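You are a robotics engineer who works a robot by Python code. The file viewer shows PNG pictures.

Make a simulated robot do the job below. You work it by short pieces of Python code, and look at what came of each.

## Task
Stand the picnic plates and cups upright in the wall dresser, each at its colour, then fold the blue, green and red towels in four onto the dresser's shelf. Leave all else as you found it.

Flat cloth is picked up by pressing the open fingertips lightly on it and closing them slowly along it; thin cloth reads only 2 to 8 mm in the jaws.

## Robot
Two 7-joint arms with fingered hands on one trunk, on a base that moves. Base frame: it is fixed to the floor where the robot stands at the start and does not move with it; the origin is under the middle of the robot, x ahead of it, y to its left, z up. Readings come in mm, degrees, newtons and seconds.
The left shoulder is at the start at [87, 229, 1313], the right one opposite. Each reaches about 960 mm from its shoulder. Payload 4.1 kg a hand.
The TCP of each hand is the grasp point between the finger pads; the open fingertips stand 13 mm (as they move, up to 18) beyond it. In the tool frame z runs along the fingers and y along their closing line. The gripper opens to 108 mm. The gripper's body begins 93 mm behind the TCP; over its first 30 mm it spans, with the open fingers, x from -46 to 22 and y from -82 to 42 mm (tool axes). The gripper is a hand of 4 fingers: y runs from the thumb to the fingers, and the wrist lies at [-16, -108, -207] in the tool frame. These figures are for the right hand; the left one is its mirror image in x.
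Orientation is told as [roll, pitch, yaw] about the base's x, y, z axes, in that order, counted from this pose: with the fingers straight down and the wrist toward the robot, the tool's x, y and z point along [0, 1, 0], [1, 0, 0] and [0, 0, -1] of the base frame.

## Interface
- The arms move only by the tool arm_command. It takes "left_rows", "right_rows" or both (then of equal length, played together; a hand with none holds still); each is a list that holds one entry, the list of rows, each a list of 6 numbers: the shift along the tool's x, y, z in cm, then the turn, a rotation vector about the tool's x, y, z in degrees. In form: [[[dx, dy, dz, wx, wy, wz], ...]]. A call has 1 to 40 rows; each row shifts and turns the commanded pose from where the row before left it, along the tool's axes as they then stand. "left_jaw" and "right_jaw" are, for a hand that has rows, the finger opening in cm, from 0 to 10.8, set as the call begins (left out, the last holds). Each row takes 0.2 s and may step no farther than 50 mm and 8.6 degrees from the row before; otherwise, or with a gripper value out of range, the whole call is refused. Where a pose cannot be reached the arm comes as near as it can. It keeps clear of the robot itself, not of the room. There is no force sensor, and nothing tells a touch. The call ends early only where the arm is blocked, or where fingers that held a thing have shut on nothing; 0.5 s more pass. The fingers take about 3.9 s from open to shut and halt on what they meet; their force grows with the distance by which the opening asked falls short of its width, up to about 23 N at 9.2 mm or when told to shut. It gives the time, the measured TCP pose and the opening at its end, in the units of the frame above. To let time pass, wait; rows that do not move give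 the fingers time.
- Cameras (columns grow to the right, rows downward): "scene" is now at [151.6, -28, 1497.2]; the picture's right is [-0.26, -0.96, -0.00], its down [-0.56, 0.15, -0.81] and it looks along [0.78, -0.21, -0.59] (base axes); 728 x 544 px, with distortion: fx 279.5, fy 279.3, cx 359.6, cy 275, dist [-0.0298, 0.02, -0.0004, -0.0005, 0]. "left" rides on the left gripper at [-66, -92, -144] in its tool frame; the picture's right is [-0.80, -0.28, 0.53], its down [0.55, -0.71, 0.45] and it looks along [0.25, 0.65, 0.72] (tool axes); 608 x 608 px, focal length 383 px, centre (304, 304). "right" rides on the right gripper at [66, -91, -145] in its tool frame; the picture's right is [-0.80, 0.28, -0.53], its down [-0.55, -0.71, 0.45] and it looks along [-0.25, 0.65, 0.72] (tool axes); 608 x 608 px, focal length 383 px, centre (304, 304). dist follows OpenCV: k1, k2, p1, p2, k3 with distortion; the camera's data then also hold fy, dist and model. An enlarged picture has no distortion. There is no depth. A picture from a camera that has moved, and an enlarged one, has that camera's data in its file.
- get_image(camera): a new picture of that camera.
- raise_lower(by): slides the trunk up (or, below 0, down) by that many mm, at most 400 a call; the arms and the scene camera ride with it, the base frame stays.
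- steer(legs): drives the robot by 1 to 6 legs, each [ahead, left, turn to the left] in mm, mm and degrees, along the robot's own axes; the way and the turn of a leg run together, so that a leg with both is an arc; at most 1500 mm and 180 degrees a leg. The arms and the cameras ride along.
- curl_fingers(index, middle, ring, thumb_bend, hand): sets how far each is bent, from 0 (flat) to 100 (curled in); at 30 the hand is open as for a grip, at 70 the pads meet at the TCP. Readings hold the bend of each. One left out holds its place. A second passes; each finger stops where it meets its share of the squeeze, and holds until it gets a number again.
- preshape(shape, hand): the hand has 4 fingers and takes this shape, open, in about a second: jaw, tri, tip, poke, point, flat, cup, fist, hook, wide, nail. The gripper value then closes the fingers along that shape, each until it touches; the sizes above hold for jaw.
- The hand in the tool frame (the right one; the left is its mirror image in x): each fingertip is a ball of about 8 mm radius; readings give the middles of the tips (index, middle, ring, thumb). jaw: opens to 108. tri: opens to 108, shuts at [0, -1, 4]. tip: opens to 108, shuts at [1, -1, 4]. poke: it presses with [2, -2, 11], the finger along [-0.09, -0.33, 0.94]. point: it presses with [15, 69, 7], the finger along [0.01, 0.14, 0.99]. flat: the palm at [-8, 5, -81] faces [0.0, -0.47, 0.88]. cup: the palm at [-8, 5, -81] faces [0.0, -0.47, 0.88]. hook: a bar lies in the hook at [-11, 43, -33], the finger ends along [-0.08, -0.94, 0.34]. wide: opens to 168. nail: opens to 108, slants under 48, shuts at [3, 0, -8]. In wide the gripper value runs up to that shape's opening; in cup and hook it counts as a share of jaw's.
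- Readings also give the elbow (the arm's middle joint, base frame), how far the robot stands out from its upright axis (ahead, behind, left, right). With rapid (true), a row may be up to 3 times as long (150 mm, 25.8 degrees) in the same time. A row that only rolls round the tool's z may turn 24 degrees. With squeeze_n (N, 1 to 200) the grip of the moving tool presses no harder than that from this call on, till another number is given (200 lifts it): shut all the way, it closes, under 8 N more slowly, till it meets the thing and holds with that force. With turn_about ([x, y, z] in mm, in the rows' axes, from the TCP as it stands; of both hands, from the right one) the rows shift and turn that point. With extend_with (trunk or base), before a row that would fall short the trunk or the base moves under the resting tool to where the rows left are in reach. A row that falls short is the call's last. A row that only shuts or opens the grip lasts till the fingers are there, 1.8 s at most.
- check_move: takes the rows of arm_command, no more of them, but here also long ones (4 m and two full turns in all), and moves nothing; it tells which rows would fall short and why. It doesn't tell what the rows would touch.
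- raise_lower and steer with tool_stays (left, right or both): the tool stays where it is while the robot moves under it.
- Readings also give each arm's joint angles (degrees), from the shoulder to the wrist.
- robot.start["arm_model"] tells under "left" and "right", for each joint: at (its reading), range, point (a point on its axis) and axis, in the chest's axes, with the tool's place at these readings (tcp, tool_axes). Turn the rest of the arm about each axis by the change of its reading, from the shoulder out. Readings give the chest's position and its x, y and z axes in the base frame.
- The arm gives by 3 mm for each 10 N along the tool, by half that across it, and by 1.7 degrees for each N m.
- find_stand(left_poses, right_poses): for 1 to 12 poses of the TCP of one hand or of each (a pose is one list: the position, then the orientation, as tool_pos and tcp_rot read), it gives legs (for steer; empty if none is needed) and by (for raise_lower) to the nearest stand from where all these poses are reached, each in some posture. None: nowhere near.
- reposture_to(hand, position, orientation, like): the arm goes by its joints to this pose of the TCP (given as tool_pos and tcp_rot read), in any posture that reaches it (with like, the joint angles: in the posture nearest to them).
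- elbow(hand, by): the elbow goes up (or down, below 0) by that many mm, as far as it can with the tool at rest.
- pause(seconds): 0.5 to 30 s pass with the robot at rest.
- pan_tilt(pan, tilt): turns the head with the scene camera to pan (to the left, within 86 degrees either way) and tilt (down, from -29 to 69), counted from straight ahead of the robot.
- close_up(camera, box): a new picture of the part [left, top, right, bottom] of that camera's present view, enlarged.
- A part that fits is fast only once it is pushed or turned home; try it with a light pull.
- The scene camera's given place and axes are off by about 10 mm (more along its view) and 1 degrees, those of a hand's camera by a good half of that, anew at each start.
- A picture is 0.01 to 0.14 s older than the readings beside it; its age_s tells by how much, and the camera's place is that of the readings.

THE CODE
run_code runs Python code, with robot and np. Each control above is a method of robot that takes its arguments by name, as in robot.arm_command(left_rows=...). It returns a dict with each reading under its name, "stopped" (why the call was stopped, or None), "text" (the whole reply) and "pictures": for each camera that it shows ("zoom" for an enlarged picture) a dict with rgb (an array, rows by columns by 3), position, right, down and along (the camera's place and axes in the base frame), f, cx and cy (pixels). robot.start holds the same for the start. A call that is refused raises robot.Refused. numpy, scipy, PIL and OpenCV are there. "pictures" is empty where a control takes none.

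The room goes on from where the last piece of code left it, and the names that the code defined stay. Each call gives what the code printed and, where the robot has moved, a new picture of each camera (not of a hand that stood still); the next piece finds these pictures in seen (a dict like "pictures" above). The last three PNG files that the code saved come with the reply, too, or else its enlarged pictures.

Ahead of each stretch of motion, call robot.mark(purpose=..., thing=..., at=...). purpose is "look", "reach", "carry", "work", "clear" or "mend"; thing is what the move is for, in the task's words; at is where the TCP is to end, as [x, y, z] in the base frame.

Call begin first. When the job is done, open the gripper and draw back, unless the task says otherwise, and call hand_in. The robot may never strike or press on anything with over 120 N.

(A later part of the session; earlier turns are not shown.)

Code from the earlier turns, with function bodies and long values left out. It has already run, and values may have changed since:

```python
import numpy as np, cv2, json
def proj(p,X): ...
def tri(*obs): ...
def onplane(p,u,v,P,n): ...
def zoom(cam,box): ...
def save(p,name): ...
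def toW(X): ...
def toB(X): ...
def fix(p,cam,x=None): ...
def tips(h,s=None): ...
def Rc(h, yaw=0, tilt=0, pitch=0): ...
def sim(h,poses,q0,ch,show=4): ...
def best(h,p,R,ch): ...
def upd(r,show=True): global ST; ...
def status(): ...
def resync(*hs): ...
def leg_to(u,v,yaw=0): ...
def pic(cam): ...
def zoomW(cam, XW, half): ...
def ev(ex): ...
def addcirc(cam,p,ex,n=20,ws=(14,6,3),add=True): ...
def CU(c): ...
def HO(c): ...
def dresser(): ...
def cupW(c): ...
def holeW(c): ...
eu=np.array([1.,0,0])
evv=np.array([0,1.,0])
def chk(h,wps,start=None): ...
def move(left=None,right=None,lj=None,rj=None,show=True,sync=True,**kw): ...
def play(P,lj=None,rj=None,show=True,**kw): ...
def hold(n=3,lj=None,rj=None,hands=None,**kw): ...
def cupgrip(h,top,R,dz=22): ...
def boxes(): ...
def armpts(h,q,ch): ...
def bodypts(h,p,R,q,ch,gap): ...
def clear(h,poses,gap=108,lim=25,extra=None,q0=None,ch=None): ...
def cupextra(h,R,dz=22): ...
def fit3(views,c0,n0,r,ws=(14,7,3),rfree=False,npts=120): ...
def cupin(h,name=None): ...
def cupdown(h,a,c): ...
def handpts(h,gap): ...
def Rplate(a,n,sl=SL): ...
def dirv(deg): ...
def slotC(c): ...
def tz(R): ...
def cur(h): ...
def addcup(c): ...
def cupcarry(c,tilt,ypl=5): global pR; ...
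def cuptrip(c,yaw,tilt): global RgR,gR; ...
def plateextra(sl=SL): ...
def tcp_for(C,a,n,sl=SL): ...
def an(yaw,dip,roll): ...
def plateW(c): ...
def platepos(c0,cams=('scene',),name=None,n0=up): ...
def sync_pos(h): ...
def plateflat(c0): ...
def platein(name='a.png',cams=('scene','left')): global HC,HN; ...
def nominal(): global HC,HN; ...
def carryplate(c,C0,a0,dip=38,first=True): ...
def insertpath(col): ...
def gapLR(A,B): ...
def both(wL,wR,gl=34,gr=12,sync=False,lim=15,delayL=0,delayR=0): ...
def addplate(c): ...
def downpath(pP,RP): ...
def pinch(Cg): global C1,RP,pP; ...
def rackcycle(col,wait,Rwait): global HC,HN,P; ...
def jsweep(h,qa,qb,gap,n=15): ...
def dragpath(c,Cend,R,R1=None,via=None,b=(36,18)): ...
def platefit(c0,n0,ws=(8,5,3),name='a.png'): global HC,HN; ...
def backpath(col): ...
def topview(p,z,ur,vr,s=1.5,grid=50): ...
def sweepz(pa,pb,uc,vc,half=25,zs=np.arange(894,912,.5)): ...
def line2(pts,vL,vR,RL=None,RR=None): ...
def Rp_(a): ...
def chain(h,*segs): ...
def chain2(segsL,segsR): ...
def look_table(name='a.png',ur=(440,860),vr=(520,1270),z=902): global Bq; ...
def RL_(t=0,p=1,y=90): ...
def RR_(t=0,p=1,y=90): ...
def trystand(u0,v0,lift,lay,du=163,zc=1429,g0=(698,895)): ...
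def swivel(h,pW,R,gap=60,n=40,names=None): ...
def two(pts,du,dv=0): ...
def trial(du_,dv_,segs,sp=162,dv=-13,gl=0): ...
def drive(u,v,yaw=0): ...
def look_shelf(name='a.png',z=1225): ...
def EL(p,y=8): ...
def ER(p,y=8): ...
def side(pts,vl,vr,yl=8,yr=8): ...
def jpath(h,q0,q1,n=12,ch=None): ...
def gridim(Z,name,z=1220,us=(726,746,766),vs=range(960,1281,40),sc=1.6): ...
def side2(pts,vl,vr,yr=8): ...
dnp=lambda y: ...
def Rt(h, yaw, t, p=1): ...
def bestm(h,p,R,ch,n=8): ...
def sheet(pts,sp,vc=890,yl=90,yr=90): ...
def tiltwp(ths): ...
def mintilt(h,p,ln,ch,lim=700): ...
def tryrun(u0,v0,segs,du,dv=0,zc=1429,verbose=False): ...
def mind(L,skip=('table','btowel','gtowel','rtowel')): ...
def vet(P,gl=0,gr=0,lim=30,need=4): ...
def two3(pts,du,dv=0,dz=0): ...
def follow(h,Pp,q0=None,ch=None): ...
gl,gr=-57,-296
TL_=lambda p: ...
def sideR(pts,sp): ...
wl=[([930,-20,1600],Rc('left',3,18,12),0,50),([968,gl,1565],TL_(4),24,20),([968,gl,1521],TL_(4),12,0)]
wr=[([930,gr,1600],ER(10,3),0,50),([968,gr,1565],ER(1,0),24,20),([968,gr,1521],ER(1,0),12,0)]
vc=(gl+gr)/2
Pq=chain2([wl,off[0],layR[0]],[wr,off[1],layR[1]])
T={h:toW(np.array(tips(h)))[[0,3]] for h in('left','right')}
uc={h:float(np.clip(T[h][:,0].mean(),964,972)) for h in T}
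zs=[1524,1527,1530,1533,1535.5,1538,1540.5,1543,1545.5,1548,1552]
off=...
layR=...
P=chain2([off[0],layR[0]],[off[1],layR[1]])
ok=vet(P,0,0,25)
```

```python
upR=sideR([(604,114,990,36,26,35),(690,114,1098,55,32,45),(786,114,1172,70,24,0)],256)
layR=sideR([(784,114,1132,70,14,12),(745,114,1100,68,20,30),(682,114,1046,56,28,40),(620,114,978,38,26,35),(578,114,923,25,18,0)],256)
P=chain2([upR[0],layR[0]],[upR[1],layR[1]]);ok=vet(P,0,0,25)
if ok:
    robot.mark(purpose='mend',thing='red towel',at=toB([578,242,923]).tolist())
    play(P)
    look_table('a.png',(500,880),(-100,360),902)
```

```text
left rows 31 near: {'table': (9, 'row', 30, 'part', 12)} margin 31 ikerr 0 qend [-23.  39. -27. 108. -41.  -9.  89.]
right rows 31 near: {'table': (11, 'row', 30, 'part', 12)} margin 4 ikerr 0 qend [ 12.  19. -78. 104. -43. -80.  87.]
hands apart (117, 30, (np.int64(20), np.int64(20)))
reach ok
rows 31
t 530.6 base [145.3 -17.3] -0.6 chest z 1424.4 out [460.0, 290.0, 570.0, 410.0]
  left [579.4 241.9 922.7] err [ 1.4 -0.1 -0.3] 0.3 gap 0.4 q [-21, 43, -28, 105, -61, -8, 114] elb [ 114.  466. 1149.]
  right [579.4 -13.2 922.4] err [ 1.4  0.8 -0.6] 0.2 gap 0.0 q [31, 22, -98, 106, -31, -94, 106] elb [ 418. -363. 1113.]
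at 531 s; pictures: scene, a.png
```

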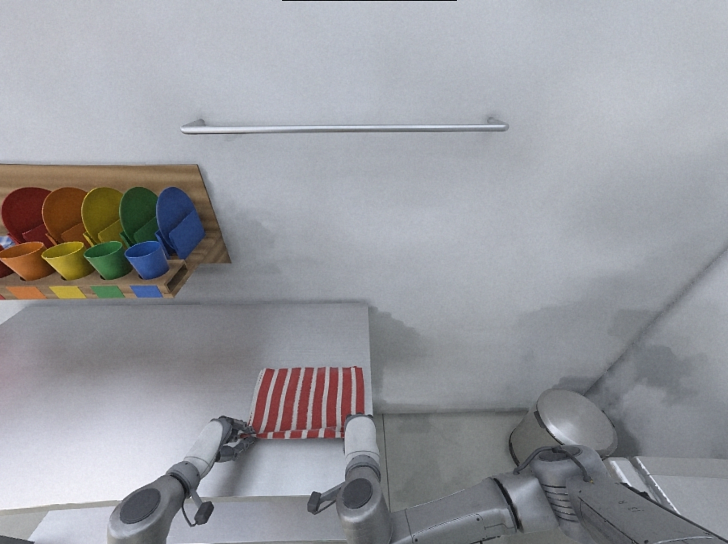

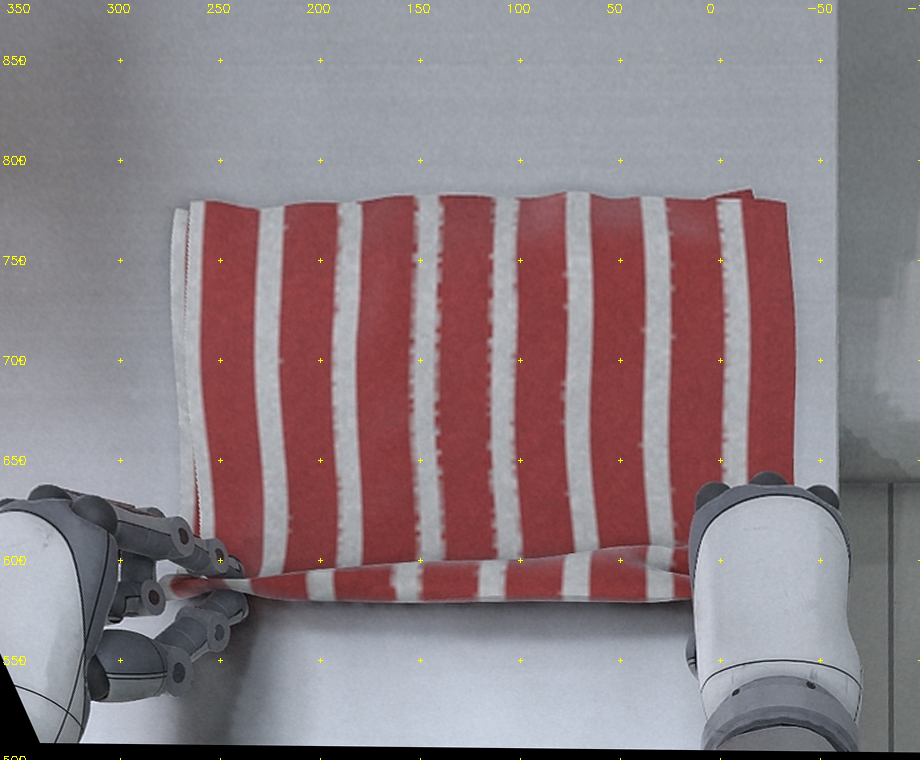

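```python
save(zoomW('scene',[770,115,902],170),'a.png');save(zoom('left',[250,150,608,420]),'b.png');save(zoom('right',[0,20,360,380]),'c.png')
```

```text
at 531 s; pictures: a.png, b.png, c.png
```

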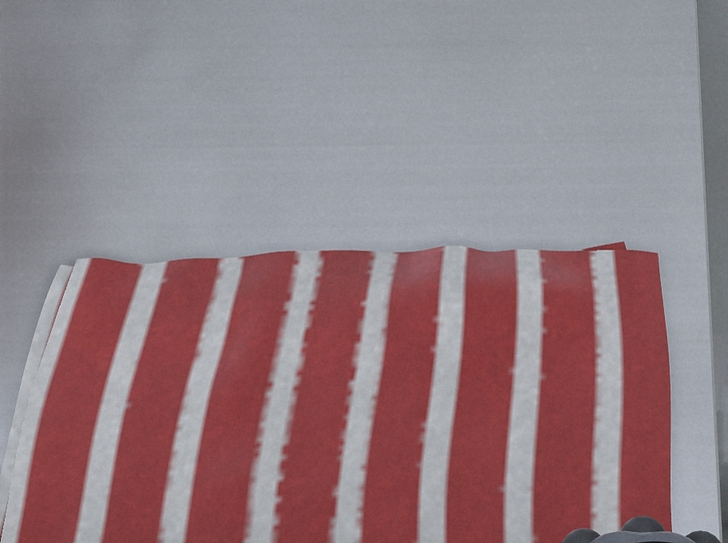

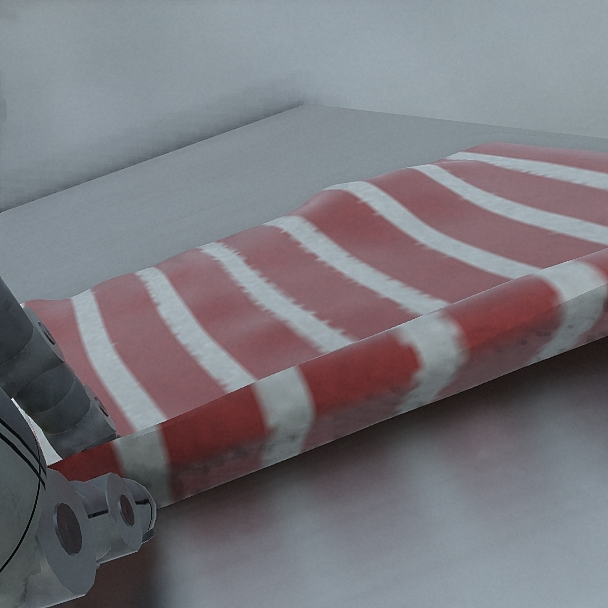

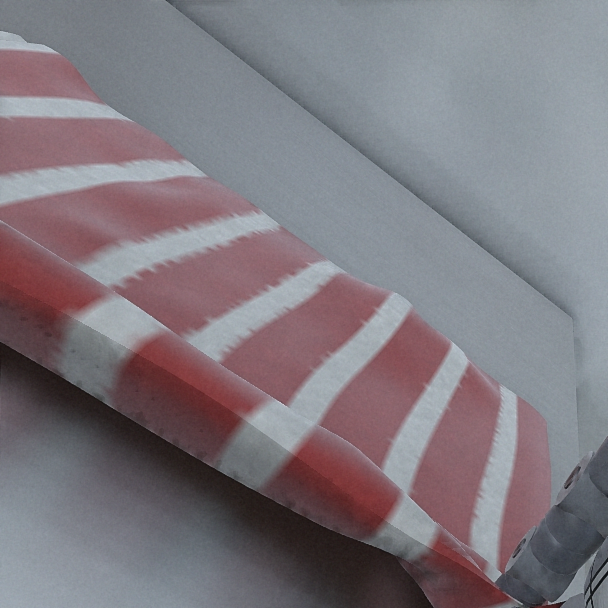

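```python
upR=sideR([(606,114,992,36,28,35),(700,114,1105,55,34,45),(800,114,1168,66,30,30),(868,114,1158,68,20,0)],256)
layR=sideR([(850,114,1130,68,16,15),(770,114,1106,68,20,40),(690,114,1058,62,24,40),(616,114,985,42,24,35),(570,114,923,25,18,0)],256)
P=chain2([upR[0],layR[0]],[upR[1],layR[1]]);ok=vet(P,0,0,25)
if ok:
    robot.mark(purpose='mend',thing='red towel',at=toB([570,242,923]).tolist())
    play(P)
    look_table('a.png',(500,880),(-100,360),902)
```

```text
left rows 36 near: {'table': (9, 'row', 35, 'part', 12)} margin 30 ikerr 0 qend [-24.  39. -27. 108. -43.  -9.  91.]
right rows 36 near: {'table': (11, 'row', 35, 'part', 12)} margin 20 ikerr 0 qend [  2.  14. -68. 103. -50. -72.  78.]
hands apart (117, 35, (np.int64(20), np.int64(20)))
reach ok
rows 36
t 538.3 base [145.3 -17.3] -0.6 chest z 1424.4 out [450.0, 290.0, 550.0, 410.0]
  left [571.1 242.1 923. ] err [1.1 0.1 0. ] 0.3 gap 0.0 q [-24, 40, -26, 107, -53, -7, 103] elb [  97.  452. 1143.]
  right [571.3 -13.5 922.9] err [ 1.3  0.5 -0.1] 0.0 gap 0.0 q [30, 22, -97, 107, -32, -94, 104] elb [ 407. -363. 1107.]
at 538 s; pictures: scene, right, left, a.png
```

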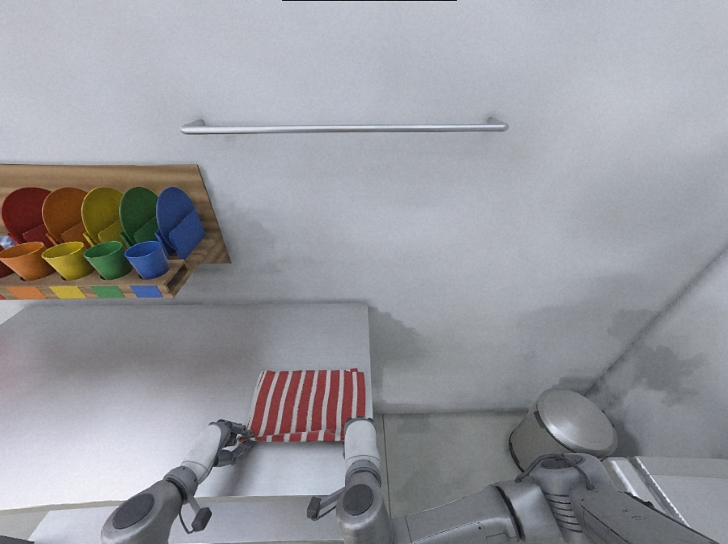

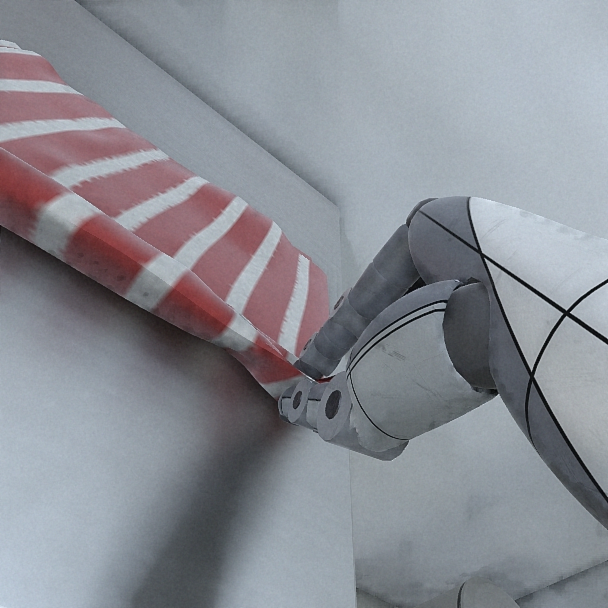

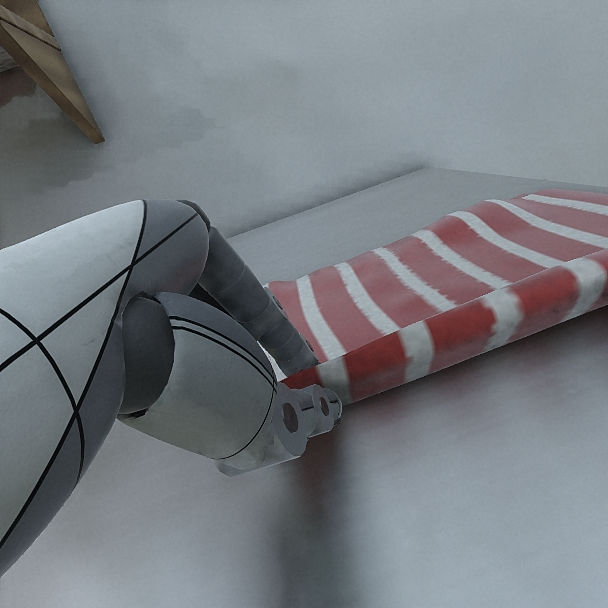

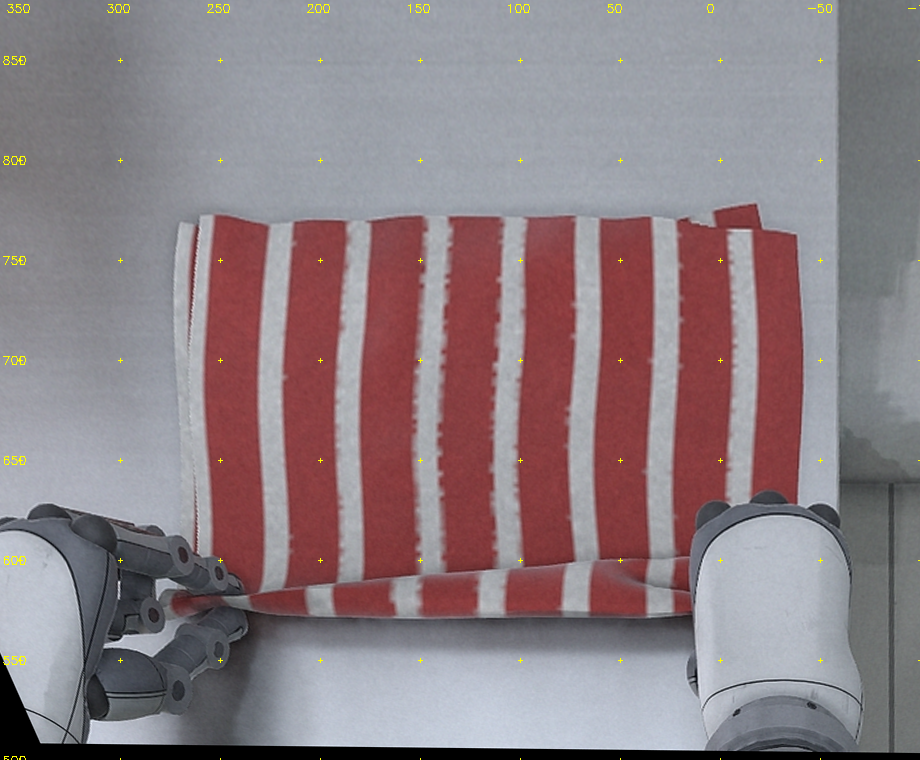

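```python
wl=[([554,242,933],TL_(25),5,10),([565,245,990],Rc('left',20,15,18),22,50),([745,225,1000],RL_(22),0,0)]
wr=[([554,-14,933],ER(22,0),5,10),([555,-14,985],ER(16,15),22,40),([575,-45,985],RR_(0),0,0)]
P=chain2([wl],[wr]);ok=vet(P,60,60,30)
if ok:
    robot.mark(purpose='clear',thing='red towel',at=toB([745,225,1000]).tolist())
    play(P,lj=68,rj=58)
    look_table('a.png',(500,880),(-100,360),902)
    ZL=fix(zoomW('left',[768,115,902],90),'left');save(ZL,'b.png')
```

```text
left rows 17 near: {'table': (-1, 'row', 0, 'part', 12)} margin 27 ikerr 0 qend [ 54.  67. -89.  90. -44.  21.  73.]
right rows 17 near: {'table': (2, 'row', 0, 'part', 12)} margin 17 ikerr 0 qend [  73.   46. -114.  120.   33.  -18.   30.]
hands apart (117, 1, (np.int64(20), np.int64(20)))
reach ok
rows 17
t 543.2 base [145.3 -17.3] -0.7 chest z 1423.4 out [630.0, 290.0, 620.0, 470.0]
  left [746.3 224.6 999.8] err [ 1.3 -0.4 -0.2] 0.0 gap 69.8 q [50, 67, -83, 90, -52, 24, 79] elb [ 451.  525. 1349.]
  right [575.5 -44.1 983.8] err [ 0.5  0.9 -1.2] 0.2 gap 60.8 q [79, 43, -124, 117, 9, -12, 57] elb [ 578. -420. 1403.]
at 543 s; pictures: scene, right, left, a.png, b.png
```

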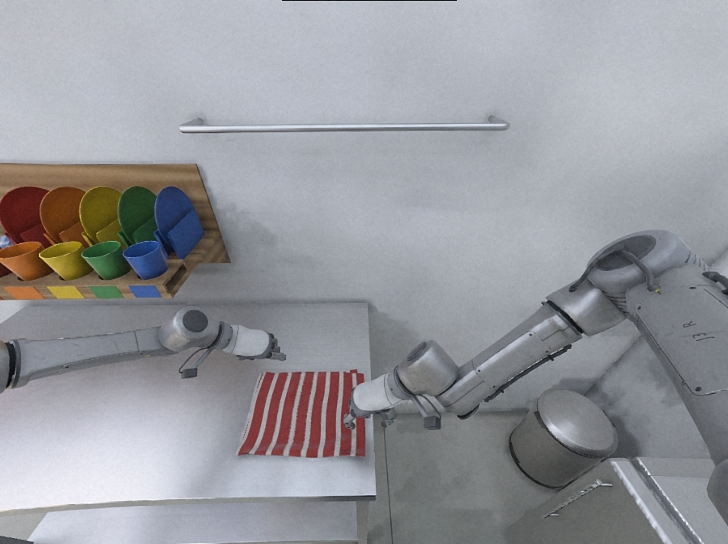

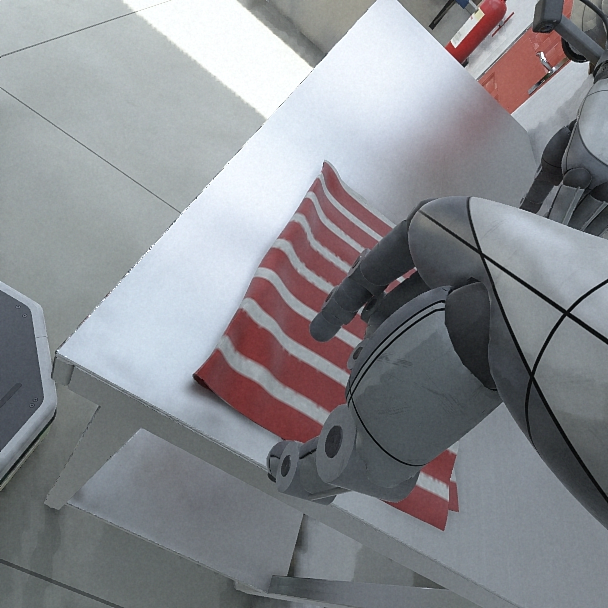

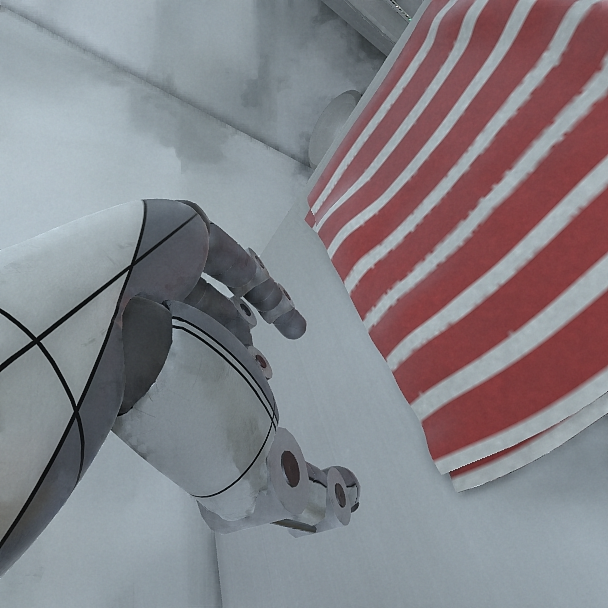

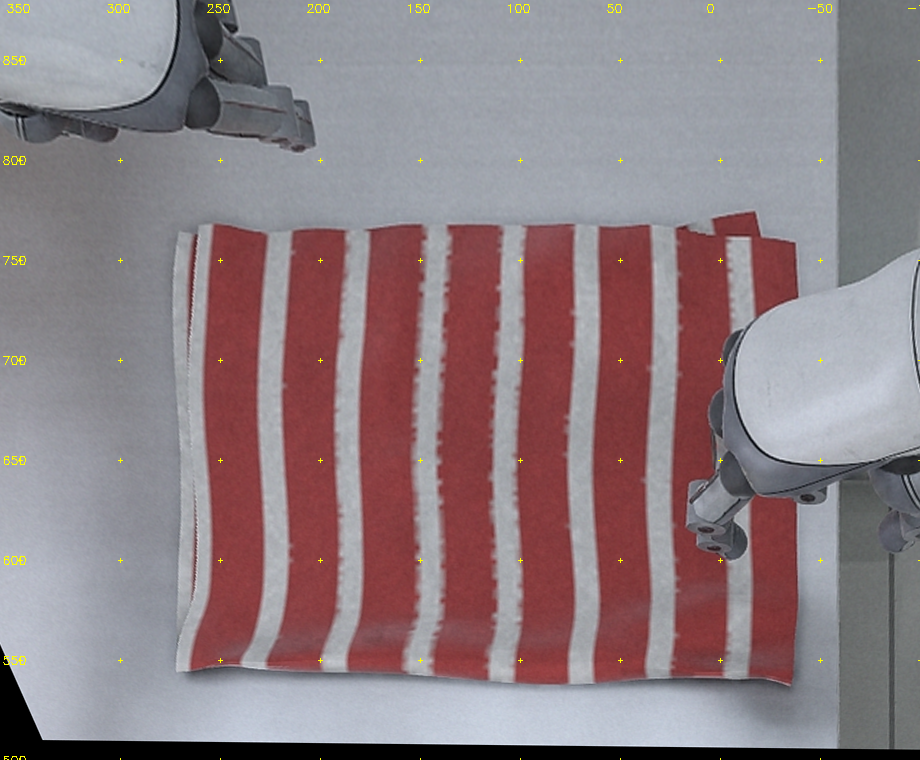

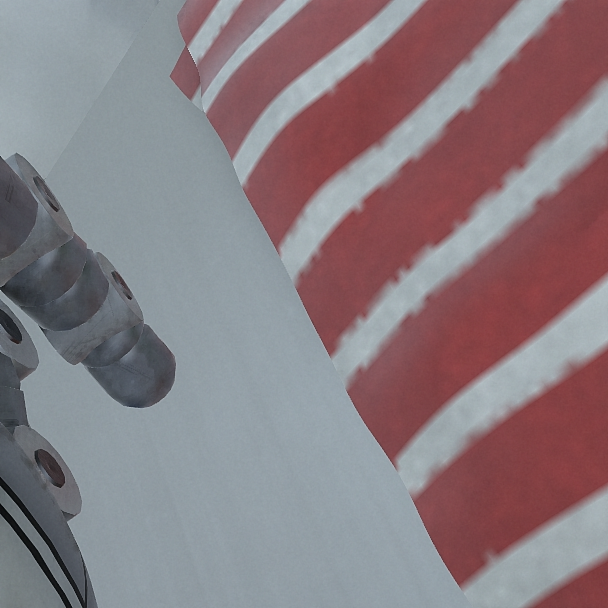

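```python
ZS=fix(zoomW('scene',[760,115,902],170),'scene')
for (u,v),b_ in zip([(764,220),(765,181),(767.5,141),(768,104),(768,67),(767,28)],[(468,595),(405,480),(340,375),(288,272),(238,173),(205,103)]):
    q=proj(ZS,toB([u,v,902]))[0];X,e=tri((ZS,*q),(ZL,*b_));print(toW(X).round(1),e)
save(zoom('left',[405,425,505,525]),'a.png');save(zoom('right',[400,450,500,550]),'b.png');save(ZS,'c.png')
```

```text
[760.4 218.  908.2] [0.3, 0.3]
[765.5 181.1 901.6] [0.2, 0.2]
[769.2 141.5 900.1] [0.4, 0.4]
[766.3 103.5 904.8] [0.1, 0.1]
[760.9  65.6 912.9] [0.0, 0.0]
[760.3  27.2 912.3] [0.1, 0.1]
at 543 s; pictures: a.png, b.png, c.png
```

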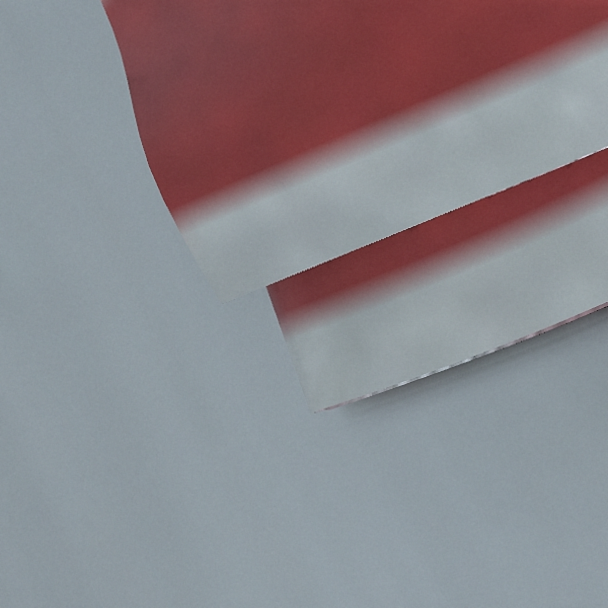

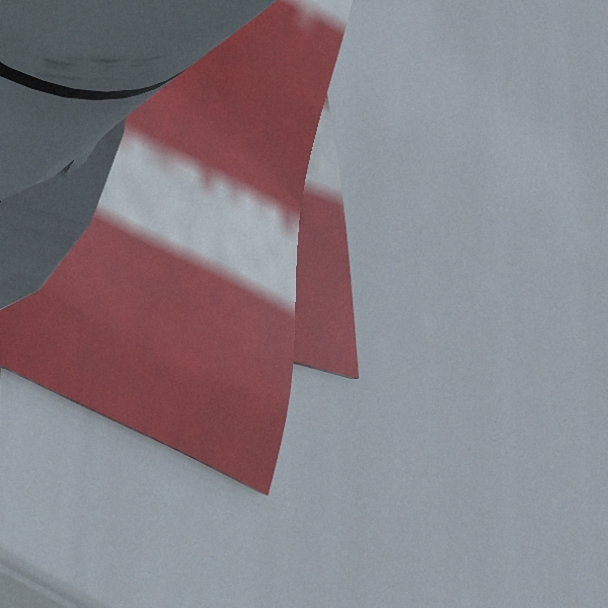

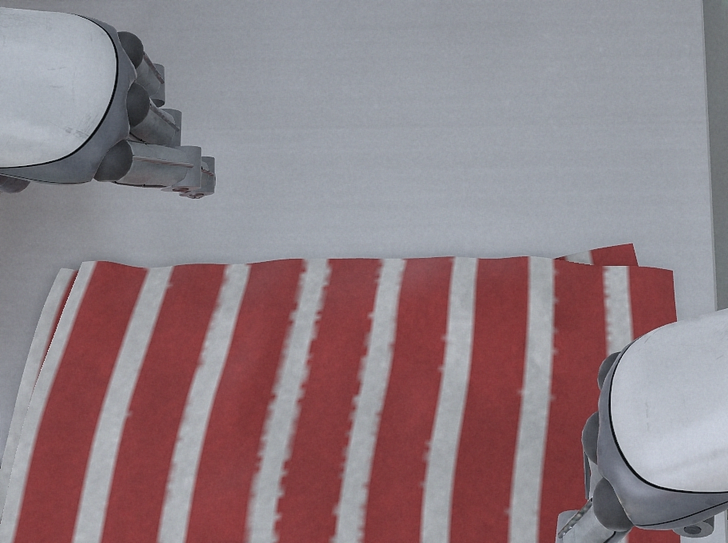

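```python
wl=[([742,135,975],RL_(22),26,30),([741,119,942],RL_(22),22,15),([741,119,912],RL_(22),10,0)]
wr=[([563,95,980],RR_(0),0,40),([562,113,940],RR_(0),24,15),([562,113,912.5],RR_(0),10,0)]
P=chain2([wl],[wr]);ok=vet(P,68,58,15)
if ok:
    robot.mark(purpose='reach',thing='red towel',at=toB([741,119,912]).tolist())
    play(P,lj=68,rj=58);print(toW(np.array(tips('left')))[[0,3]],toW(np.array(tips('right')))[[0,3]])
    hold(11,lj=0,rj=0,squeeze_n=23)
    save(zoom('left',[200,240,520,560]),'a.png')
    robot.mark(purpose='carry',thing='red towel',at=toB([740,119,958]).tolist())
    move(left=[([740,119,958],RL_(22),12,0)],right=[([564,113,958],RR_(0),12,0)])
    save(zoom('left',[200,240,520,560]),'b.png');save(zoomW('scene',[670,115,920],190),'c.png')
```

```text
left rows 9 near: {'table': (-1, 'row', 8, 'part', 0)} margin 53 ikerr 0 qend [ 51.  51. -90.  81. -60.  14.  88.]
right rows 9 near: {'table': (2, 'row', 8, 'part', 12)} margin 24 ikerr 0 qend [  72.   19. -117.   99.   20.  -18.   54.]
hands apart (49, 8, (np.int64(20), np.int64(11)))
reach ok
rows 9
t 545.5 base [145.3 -17.3] -0.7 chest z 1424.0 out [620.0, 290.0, 560.0, 320.0]
  left [741.7 118.7 912.9] err [ 0.7 -0.3  0.9] 0.3 gap 70.2 q [52, 51, -91, 82, -58, 13, 87] elb [ 503.  452. 1288.]
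  right [562.  113.8 913.6] err [0.  0.8 1.1] 0.2 gap 56.9 q [74, 18, -120, 98, 14, -17, 61] elb [ 596. -274. 1318.]
[[743.8  75.8 910.8]
 [746.1 160.8 911.5]] [[562.4 146.1 910.4]
 [566.3  77.1 910.4]]
rows 11
t 548.4 base [145.3 -17.3] -0.7 chest z 1423.8 out [620.0, 290.0, 560.0, 320.0]
  left [742.4 118.7 914. ] err [ 1.4 -0.3  2. ] 0.2 gap 11.3 q [52, 51, -91, 82, -59, 13, 87] elb [ 504.  452. 1289.]
  right [562.2 114.1 913.1] err [0.2 1.1 0.6] 0.1 gap 8.2 q [74, 18, -120, 98, 14, -17, 61] elb [ 596. -275. 1316.]
rows 5
t 549.9 base [145.3 -17.3] -0.7 chest z 1423.7 out [620.0, 290.0, 570.0, 320.0]
  left [741.3 119.  958.2] err [1.3 0.  0.2] 0.0 gap 10.1 q [59, 55, -97, 88, -60, 12, 95] elb [ 517.  461. 1336.]
  right [564.4 114.2 957.3] err [ 0.4  1.2 -0.7] 0.1 gap 4.7 q [79, 20, -119, 104, 17, -18, 62] elb [ 607. -278. 1356.]
at 550 s; pictures: scene, right, left, a.png, b.png, c.png
```

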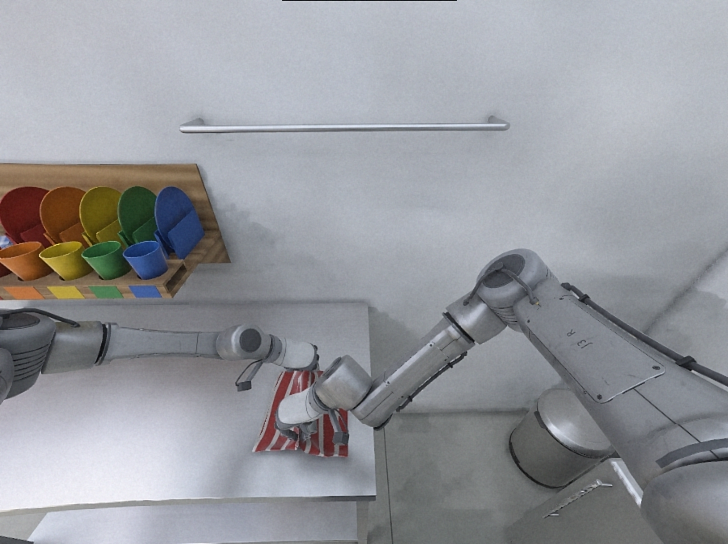

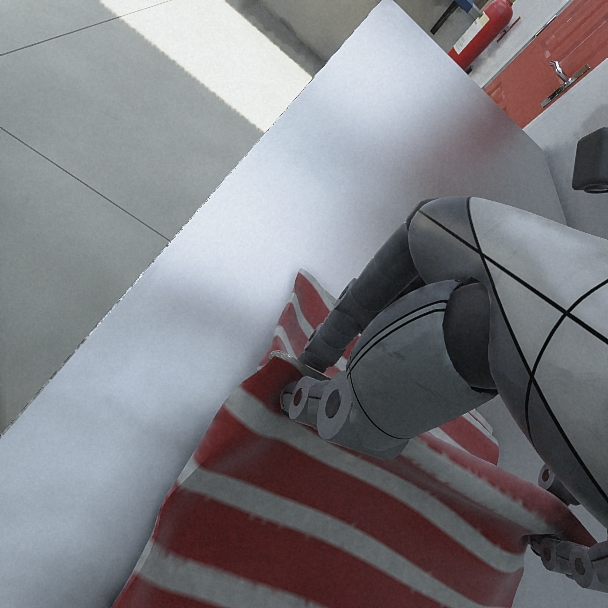

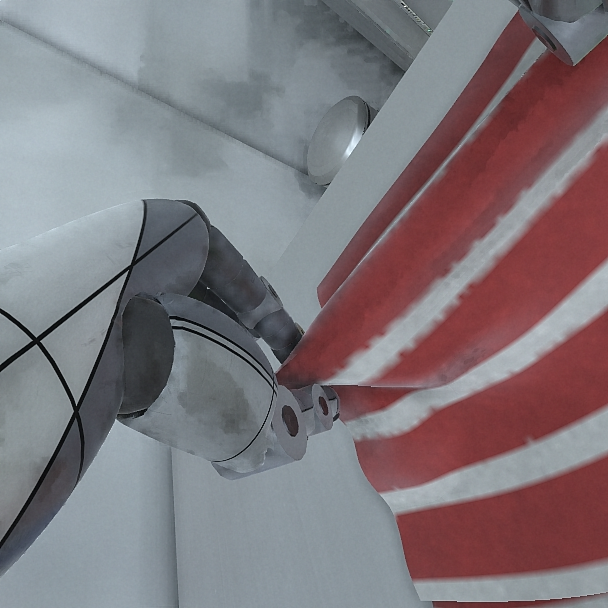

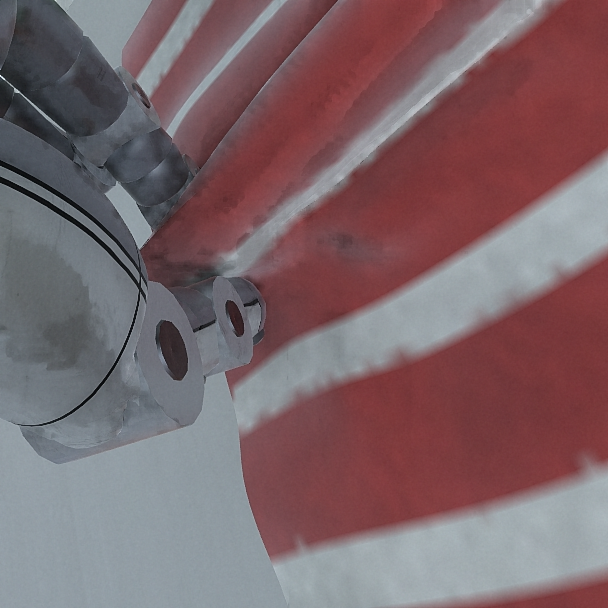

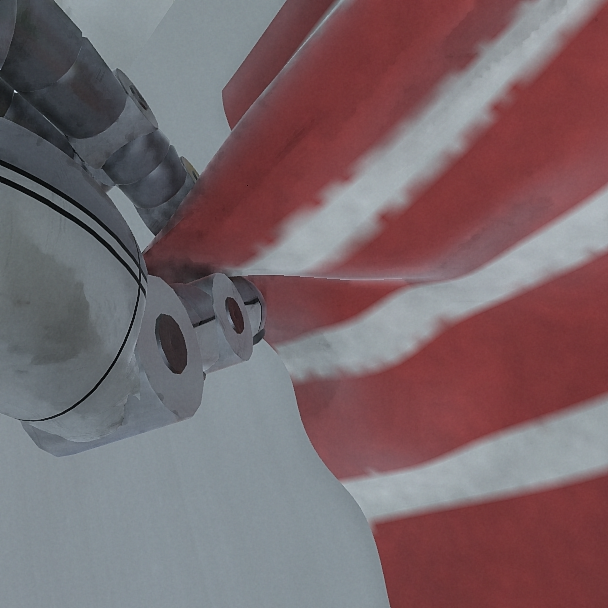

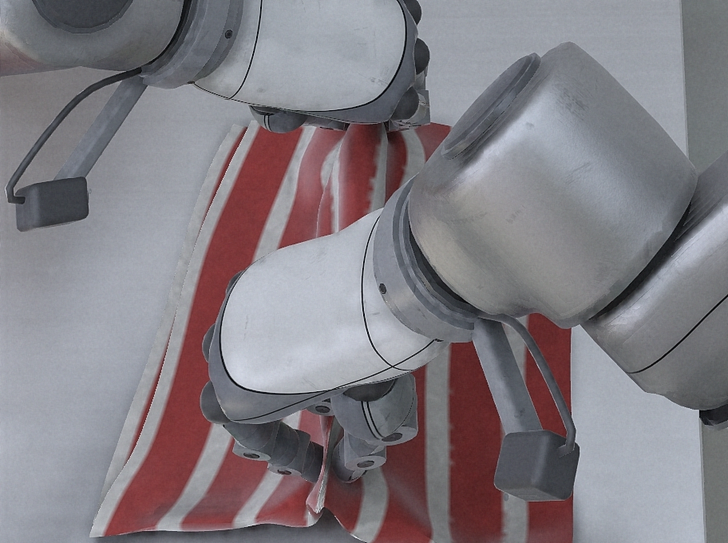

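```python
du,dv=176,5
lift=[(745,116,1070,22,0,0,26,60),(768,116,1280,26,-4,0,42,90),(785,116,1495,28,2,0,38,0)]
a=two(lift,du,dv);P=chain2([a[0]],[a[1]]);ok=vet(P,0,0,40)
if ok:
    robot.mark(purpose='carry',thing='red towel',at=toB([985,1205,1290]).tolist())
    play(P)
    save(zoomW('scene',[700,116,1420],170),'a.png')
```

```text
left rows 17 near: {} margin 41 ikerr 0 qend [109.  72. -88.  90. -49.  53. 116.]
right rows 17 near: {} margin 5 ikerr 0 qend [ 158.   32. -141.  105.   35.   41.   94.]
hands apart (40, 14, (np.int64(20), np.int64(11)))
reach ok
rows 17
t 554.6 base [145.3 -17.3] -0.7 chest z 1424.7 out [660.0, 290.0, 570.0, 300.0]
  left [ 785.   117.  1495.1] err [-0.  -1.5  0.1] 0.4 gap 8.6 q [111, 72, -91, 91, -48, 52, 116] elb [ 472.  464. 1624.]
  right [ 608.1  113.  1494.4] err [-0.9 -0.5 -0.6] 0.2 gap 4.3 q [153, 37, -133, 103, 20, 38, 106] elb [ 408. -256. 1800.]
at 555 s; pictures: scene, right, left, a.png
```

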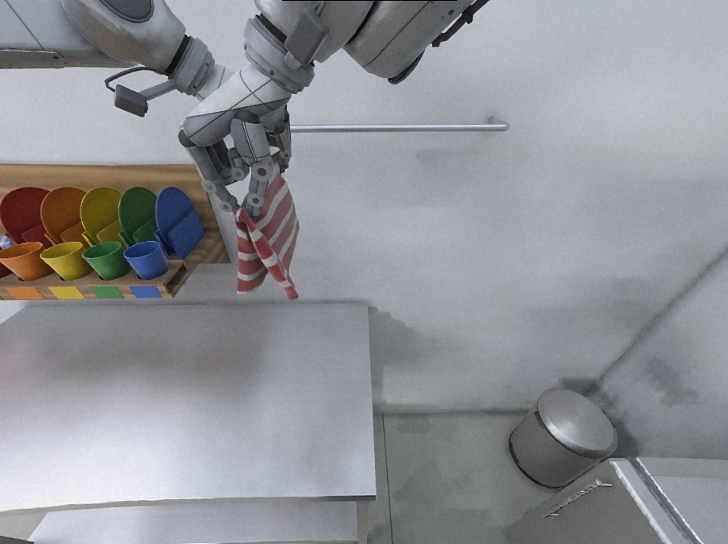

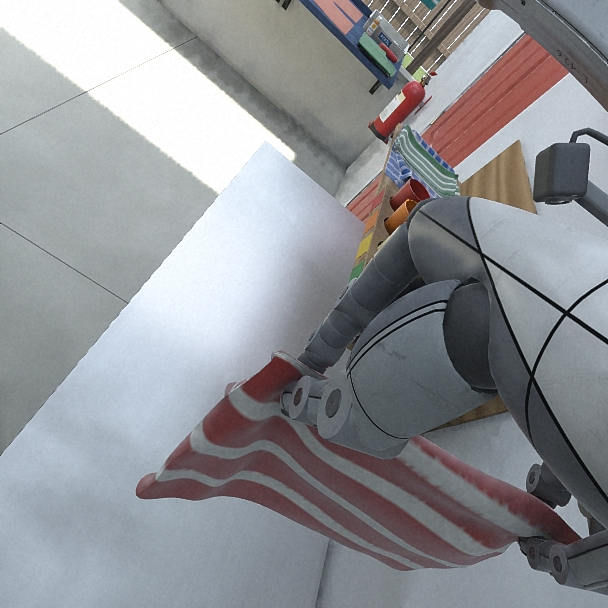

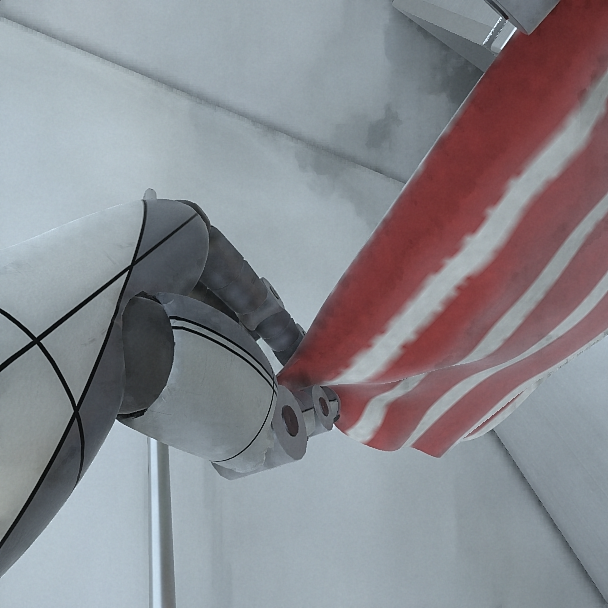

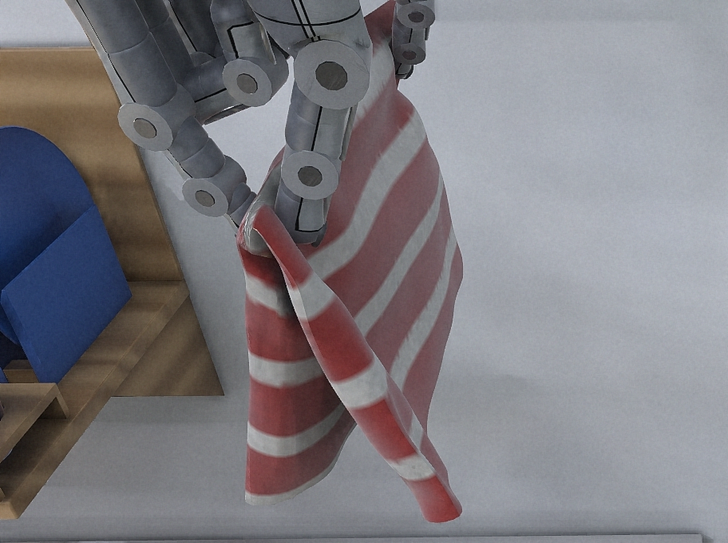

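```python
upd(robot.steer(legs=[leg_to(155,955)]),False)
upd(robot.pause(seconds=.5),False);resync();status()
Z=fix(zoomW('scene',[800,1100,1330],260),'scene');save(Z,'a.png')
```

```text
t 561.6 base [155.6 957. ] -0.0 chest z 1424.7 out [660.0, 290.0, 570.0, 300.0]
  left [ 791.7 1099.  1494.9] err [0. 0. 0.] 0.0 gap 8.6 q [111, 72, -91, 91, -48, 52, 116] elb [ 473. 1441. 1624.]
  right [ 615.5 1092.2 1494.5] err [0. 0. 0.] 0.0 gap 4.3 q [153, 37, -133, 103, 20, 38, 106] elb [ 422.  719. 1800.]
at 562 s; pictures: scene, right, left, a.png
```

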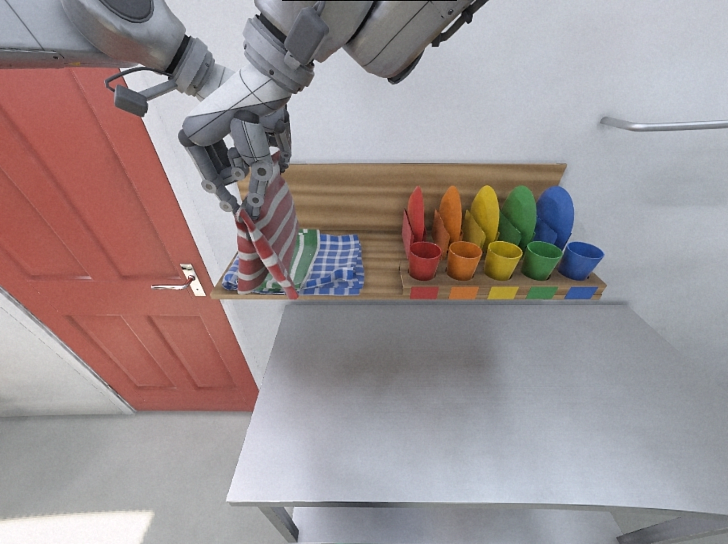

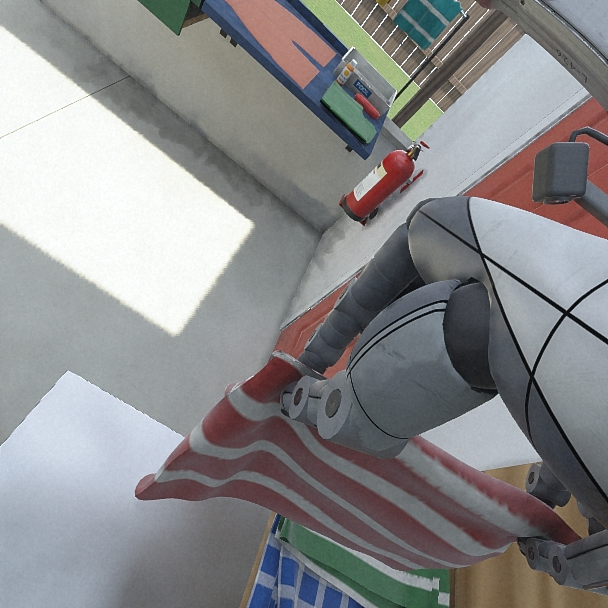

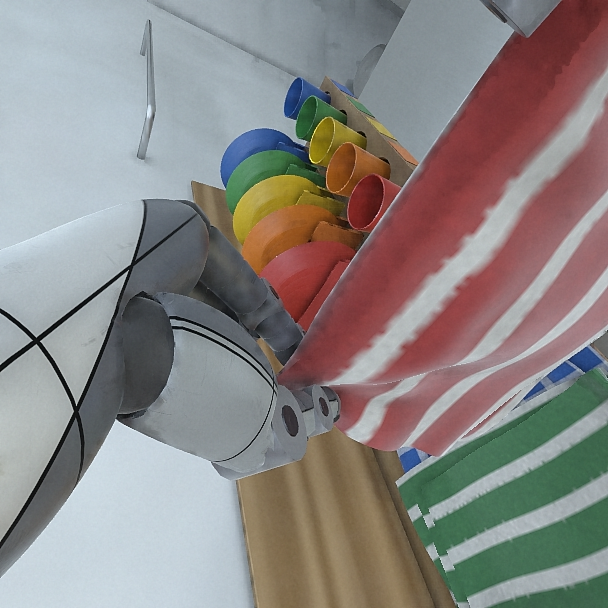

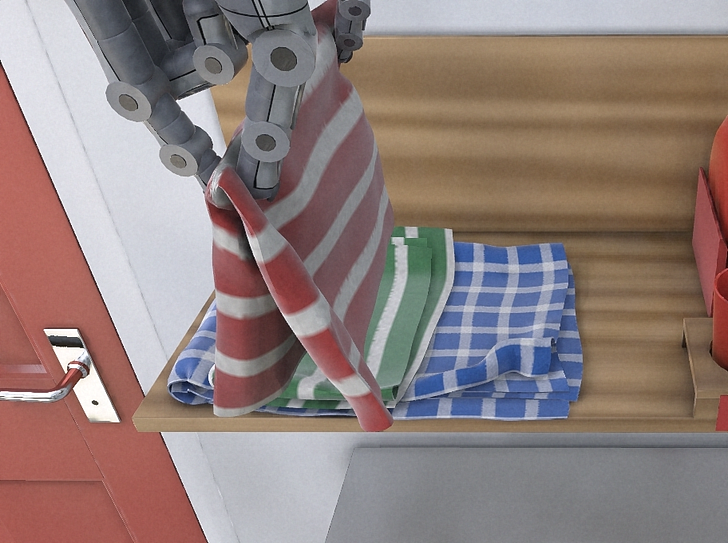

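```python
PR=fix(pic('right'),'right');PL=fix(pic('left'),'left')
for nm,o in dict(minus=((Z,380,430),(PR,137,493)),greenFar=((Z,452,230),(PL,396,483))).items():
    X,e=tri(*o);print(nm,toW(X).round(),e)
for u in (595,610): print('plus',toW(onplane(Z,216,415,toB([u,0,0]),toB(eu))).round())
for v in (1090,1110,1130): print('far plus corner',toW(onplane(PL,440,457,toB([0,v,0]),toB(evv))).round())
du,dv=176,3
lay=[(890,1055,1468,28,8,0,30,50),(972,1024,1428,30,12,0,22,15),(972,1044,1396,30,12,0,14,12),(972,1085,1391,29,11,2,18,25),(972,1135,1362,28,9,4,20,30),(972,1178,1318,27,7,7,20,25),(972,1206,1284,26,5,10,14,0)]
a=two3(lay,du,dv,0);P=chain2([a[0]],[a[1]]);ok=vet(P,0,0,30)
```

```text
minus [ 593. 1043. 1369.] [2.4, 2.4]
greenFar [1015. 1073. 1247.] [0.3, 0.3]
plus [ 595. 1125. 1377.]
plus [ 610. 1134. 1363.]
far plus corner [ 907. 1090. 1289.]
far plus corner [ 855. 1110. 1354.]
far plus corner [ 803. 1130. 1420.]
left rows 23 near: {'btowel': (12, 'row', 22, 'part', 0)} margin 39 ikerr 0 qend [ 77.  51. -75.  41. -34.  66.  69.]
right rows 23 near: {'btowel': (12, 'row', 22, 'part', 0)} margin 14 ikerr 0 qend [ 117.    5. -128.   46.   -5.   49.  119.]
hands apart (38, 0, (np.int64(20), np.int64(11)))
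reach ok
at 562 s; pictures: scene
```

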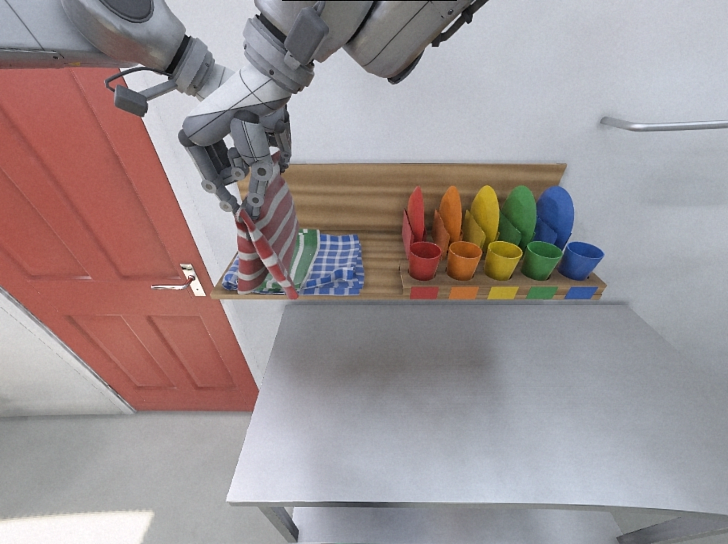

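```python
lay=[(890,1050,1462,28,8,0,30,50),(968,1016,1418,29,12,0,22,15),(968,1036,1386,29,12,0,14,12),(968,1076,1383,28,11,2,18,25),(968,1128,1355,27,9,4,20,30),(968,1173,1315,26,7,7,20,25),(968,1203,1284,25,5,10,14,0)]
a=two3(lay,du,dv,-7);P=chain2([a[0]],[a[1]]);ok=vet(P,0,0,30)
if ok:
    robot.mark(purpose='carry',thing='red towel',at=toB([968,1204,1277]).tolist())
    play(P)
    look_table('a.png',(730,1080),(840,1320),1255)
```

```text
left rows 23 near: {'btowel': (5, 'row', 22, 'part', 0)} margin 40 ikerr 0 qend [ 77.  51. -75.  42. -34.  66.  70.]
right rows 23 near: {'btowel': (12, 'row', 22, 'part', 0)} margin 14 ikerr 0 qend [ 118.    5. -128.   49.   -4.   48.  119.]
hands apart (38, 0, (np.int64(20), np.int64(11)))
reach ok
rows 23
t 567.5 base [155.6 957. ] -0.0 chest z 1424.4 out [840.0, 290.0, 520.0, 310.0]
  left [ 968.8 1205.7 1277.1] err [0.8 1.2 0.1] 0.1 gap 8.6 q [78, 53, -80, 45, -30, 64, 69] elb [ 567. 1396. 1440.]
  right [ 792.6 1201.9 1284.2] err [0.6 0.4 0.2] 0.2 gap 4.3 q [119, 6, -127, 51, -5, 47, 120] elb [ 577.  865. 1583.]
at 568 s; pictures: scene, right, left, a.png
```

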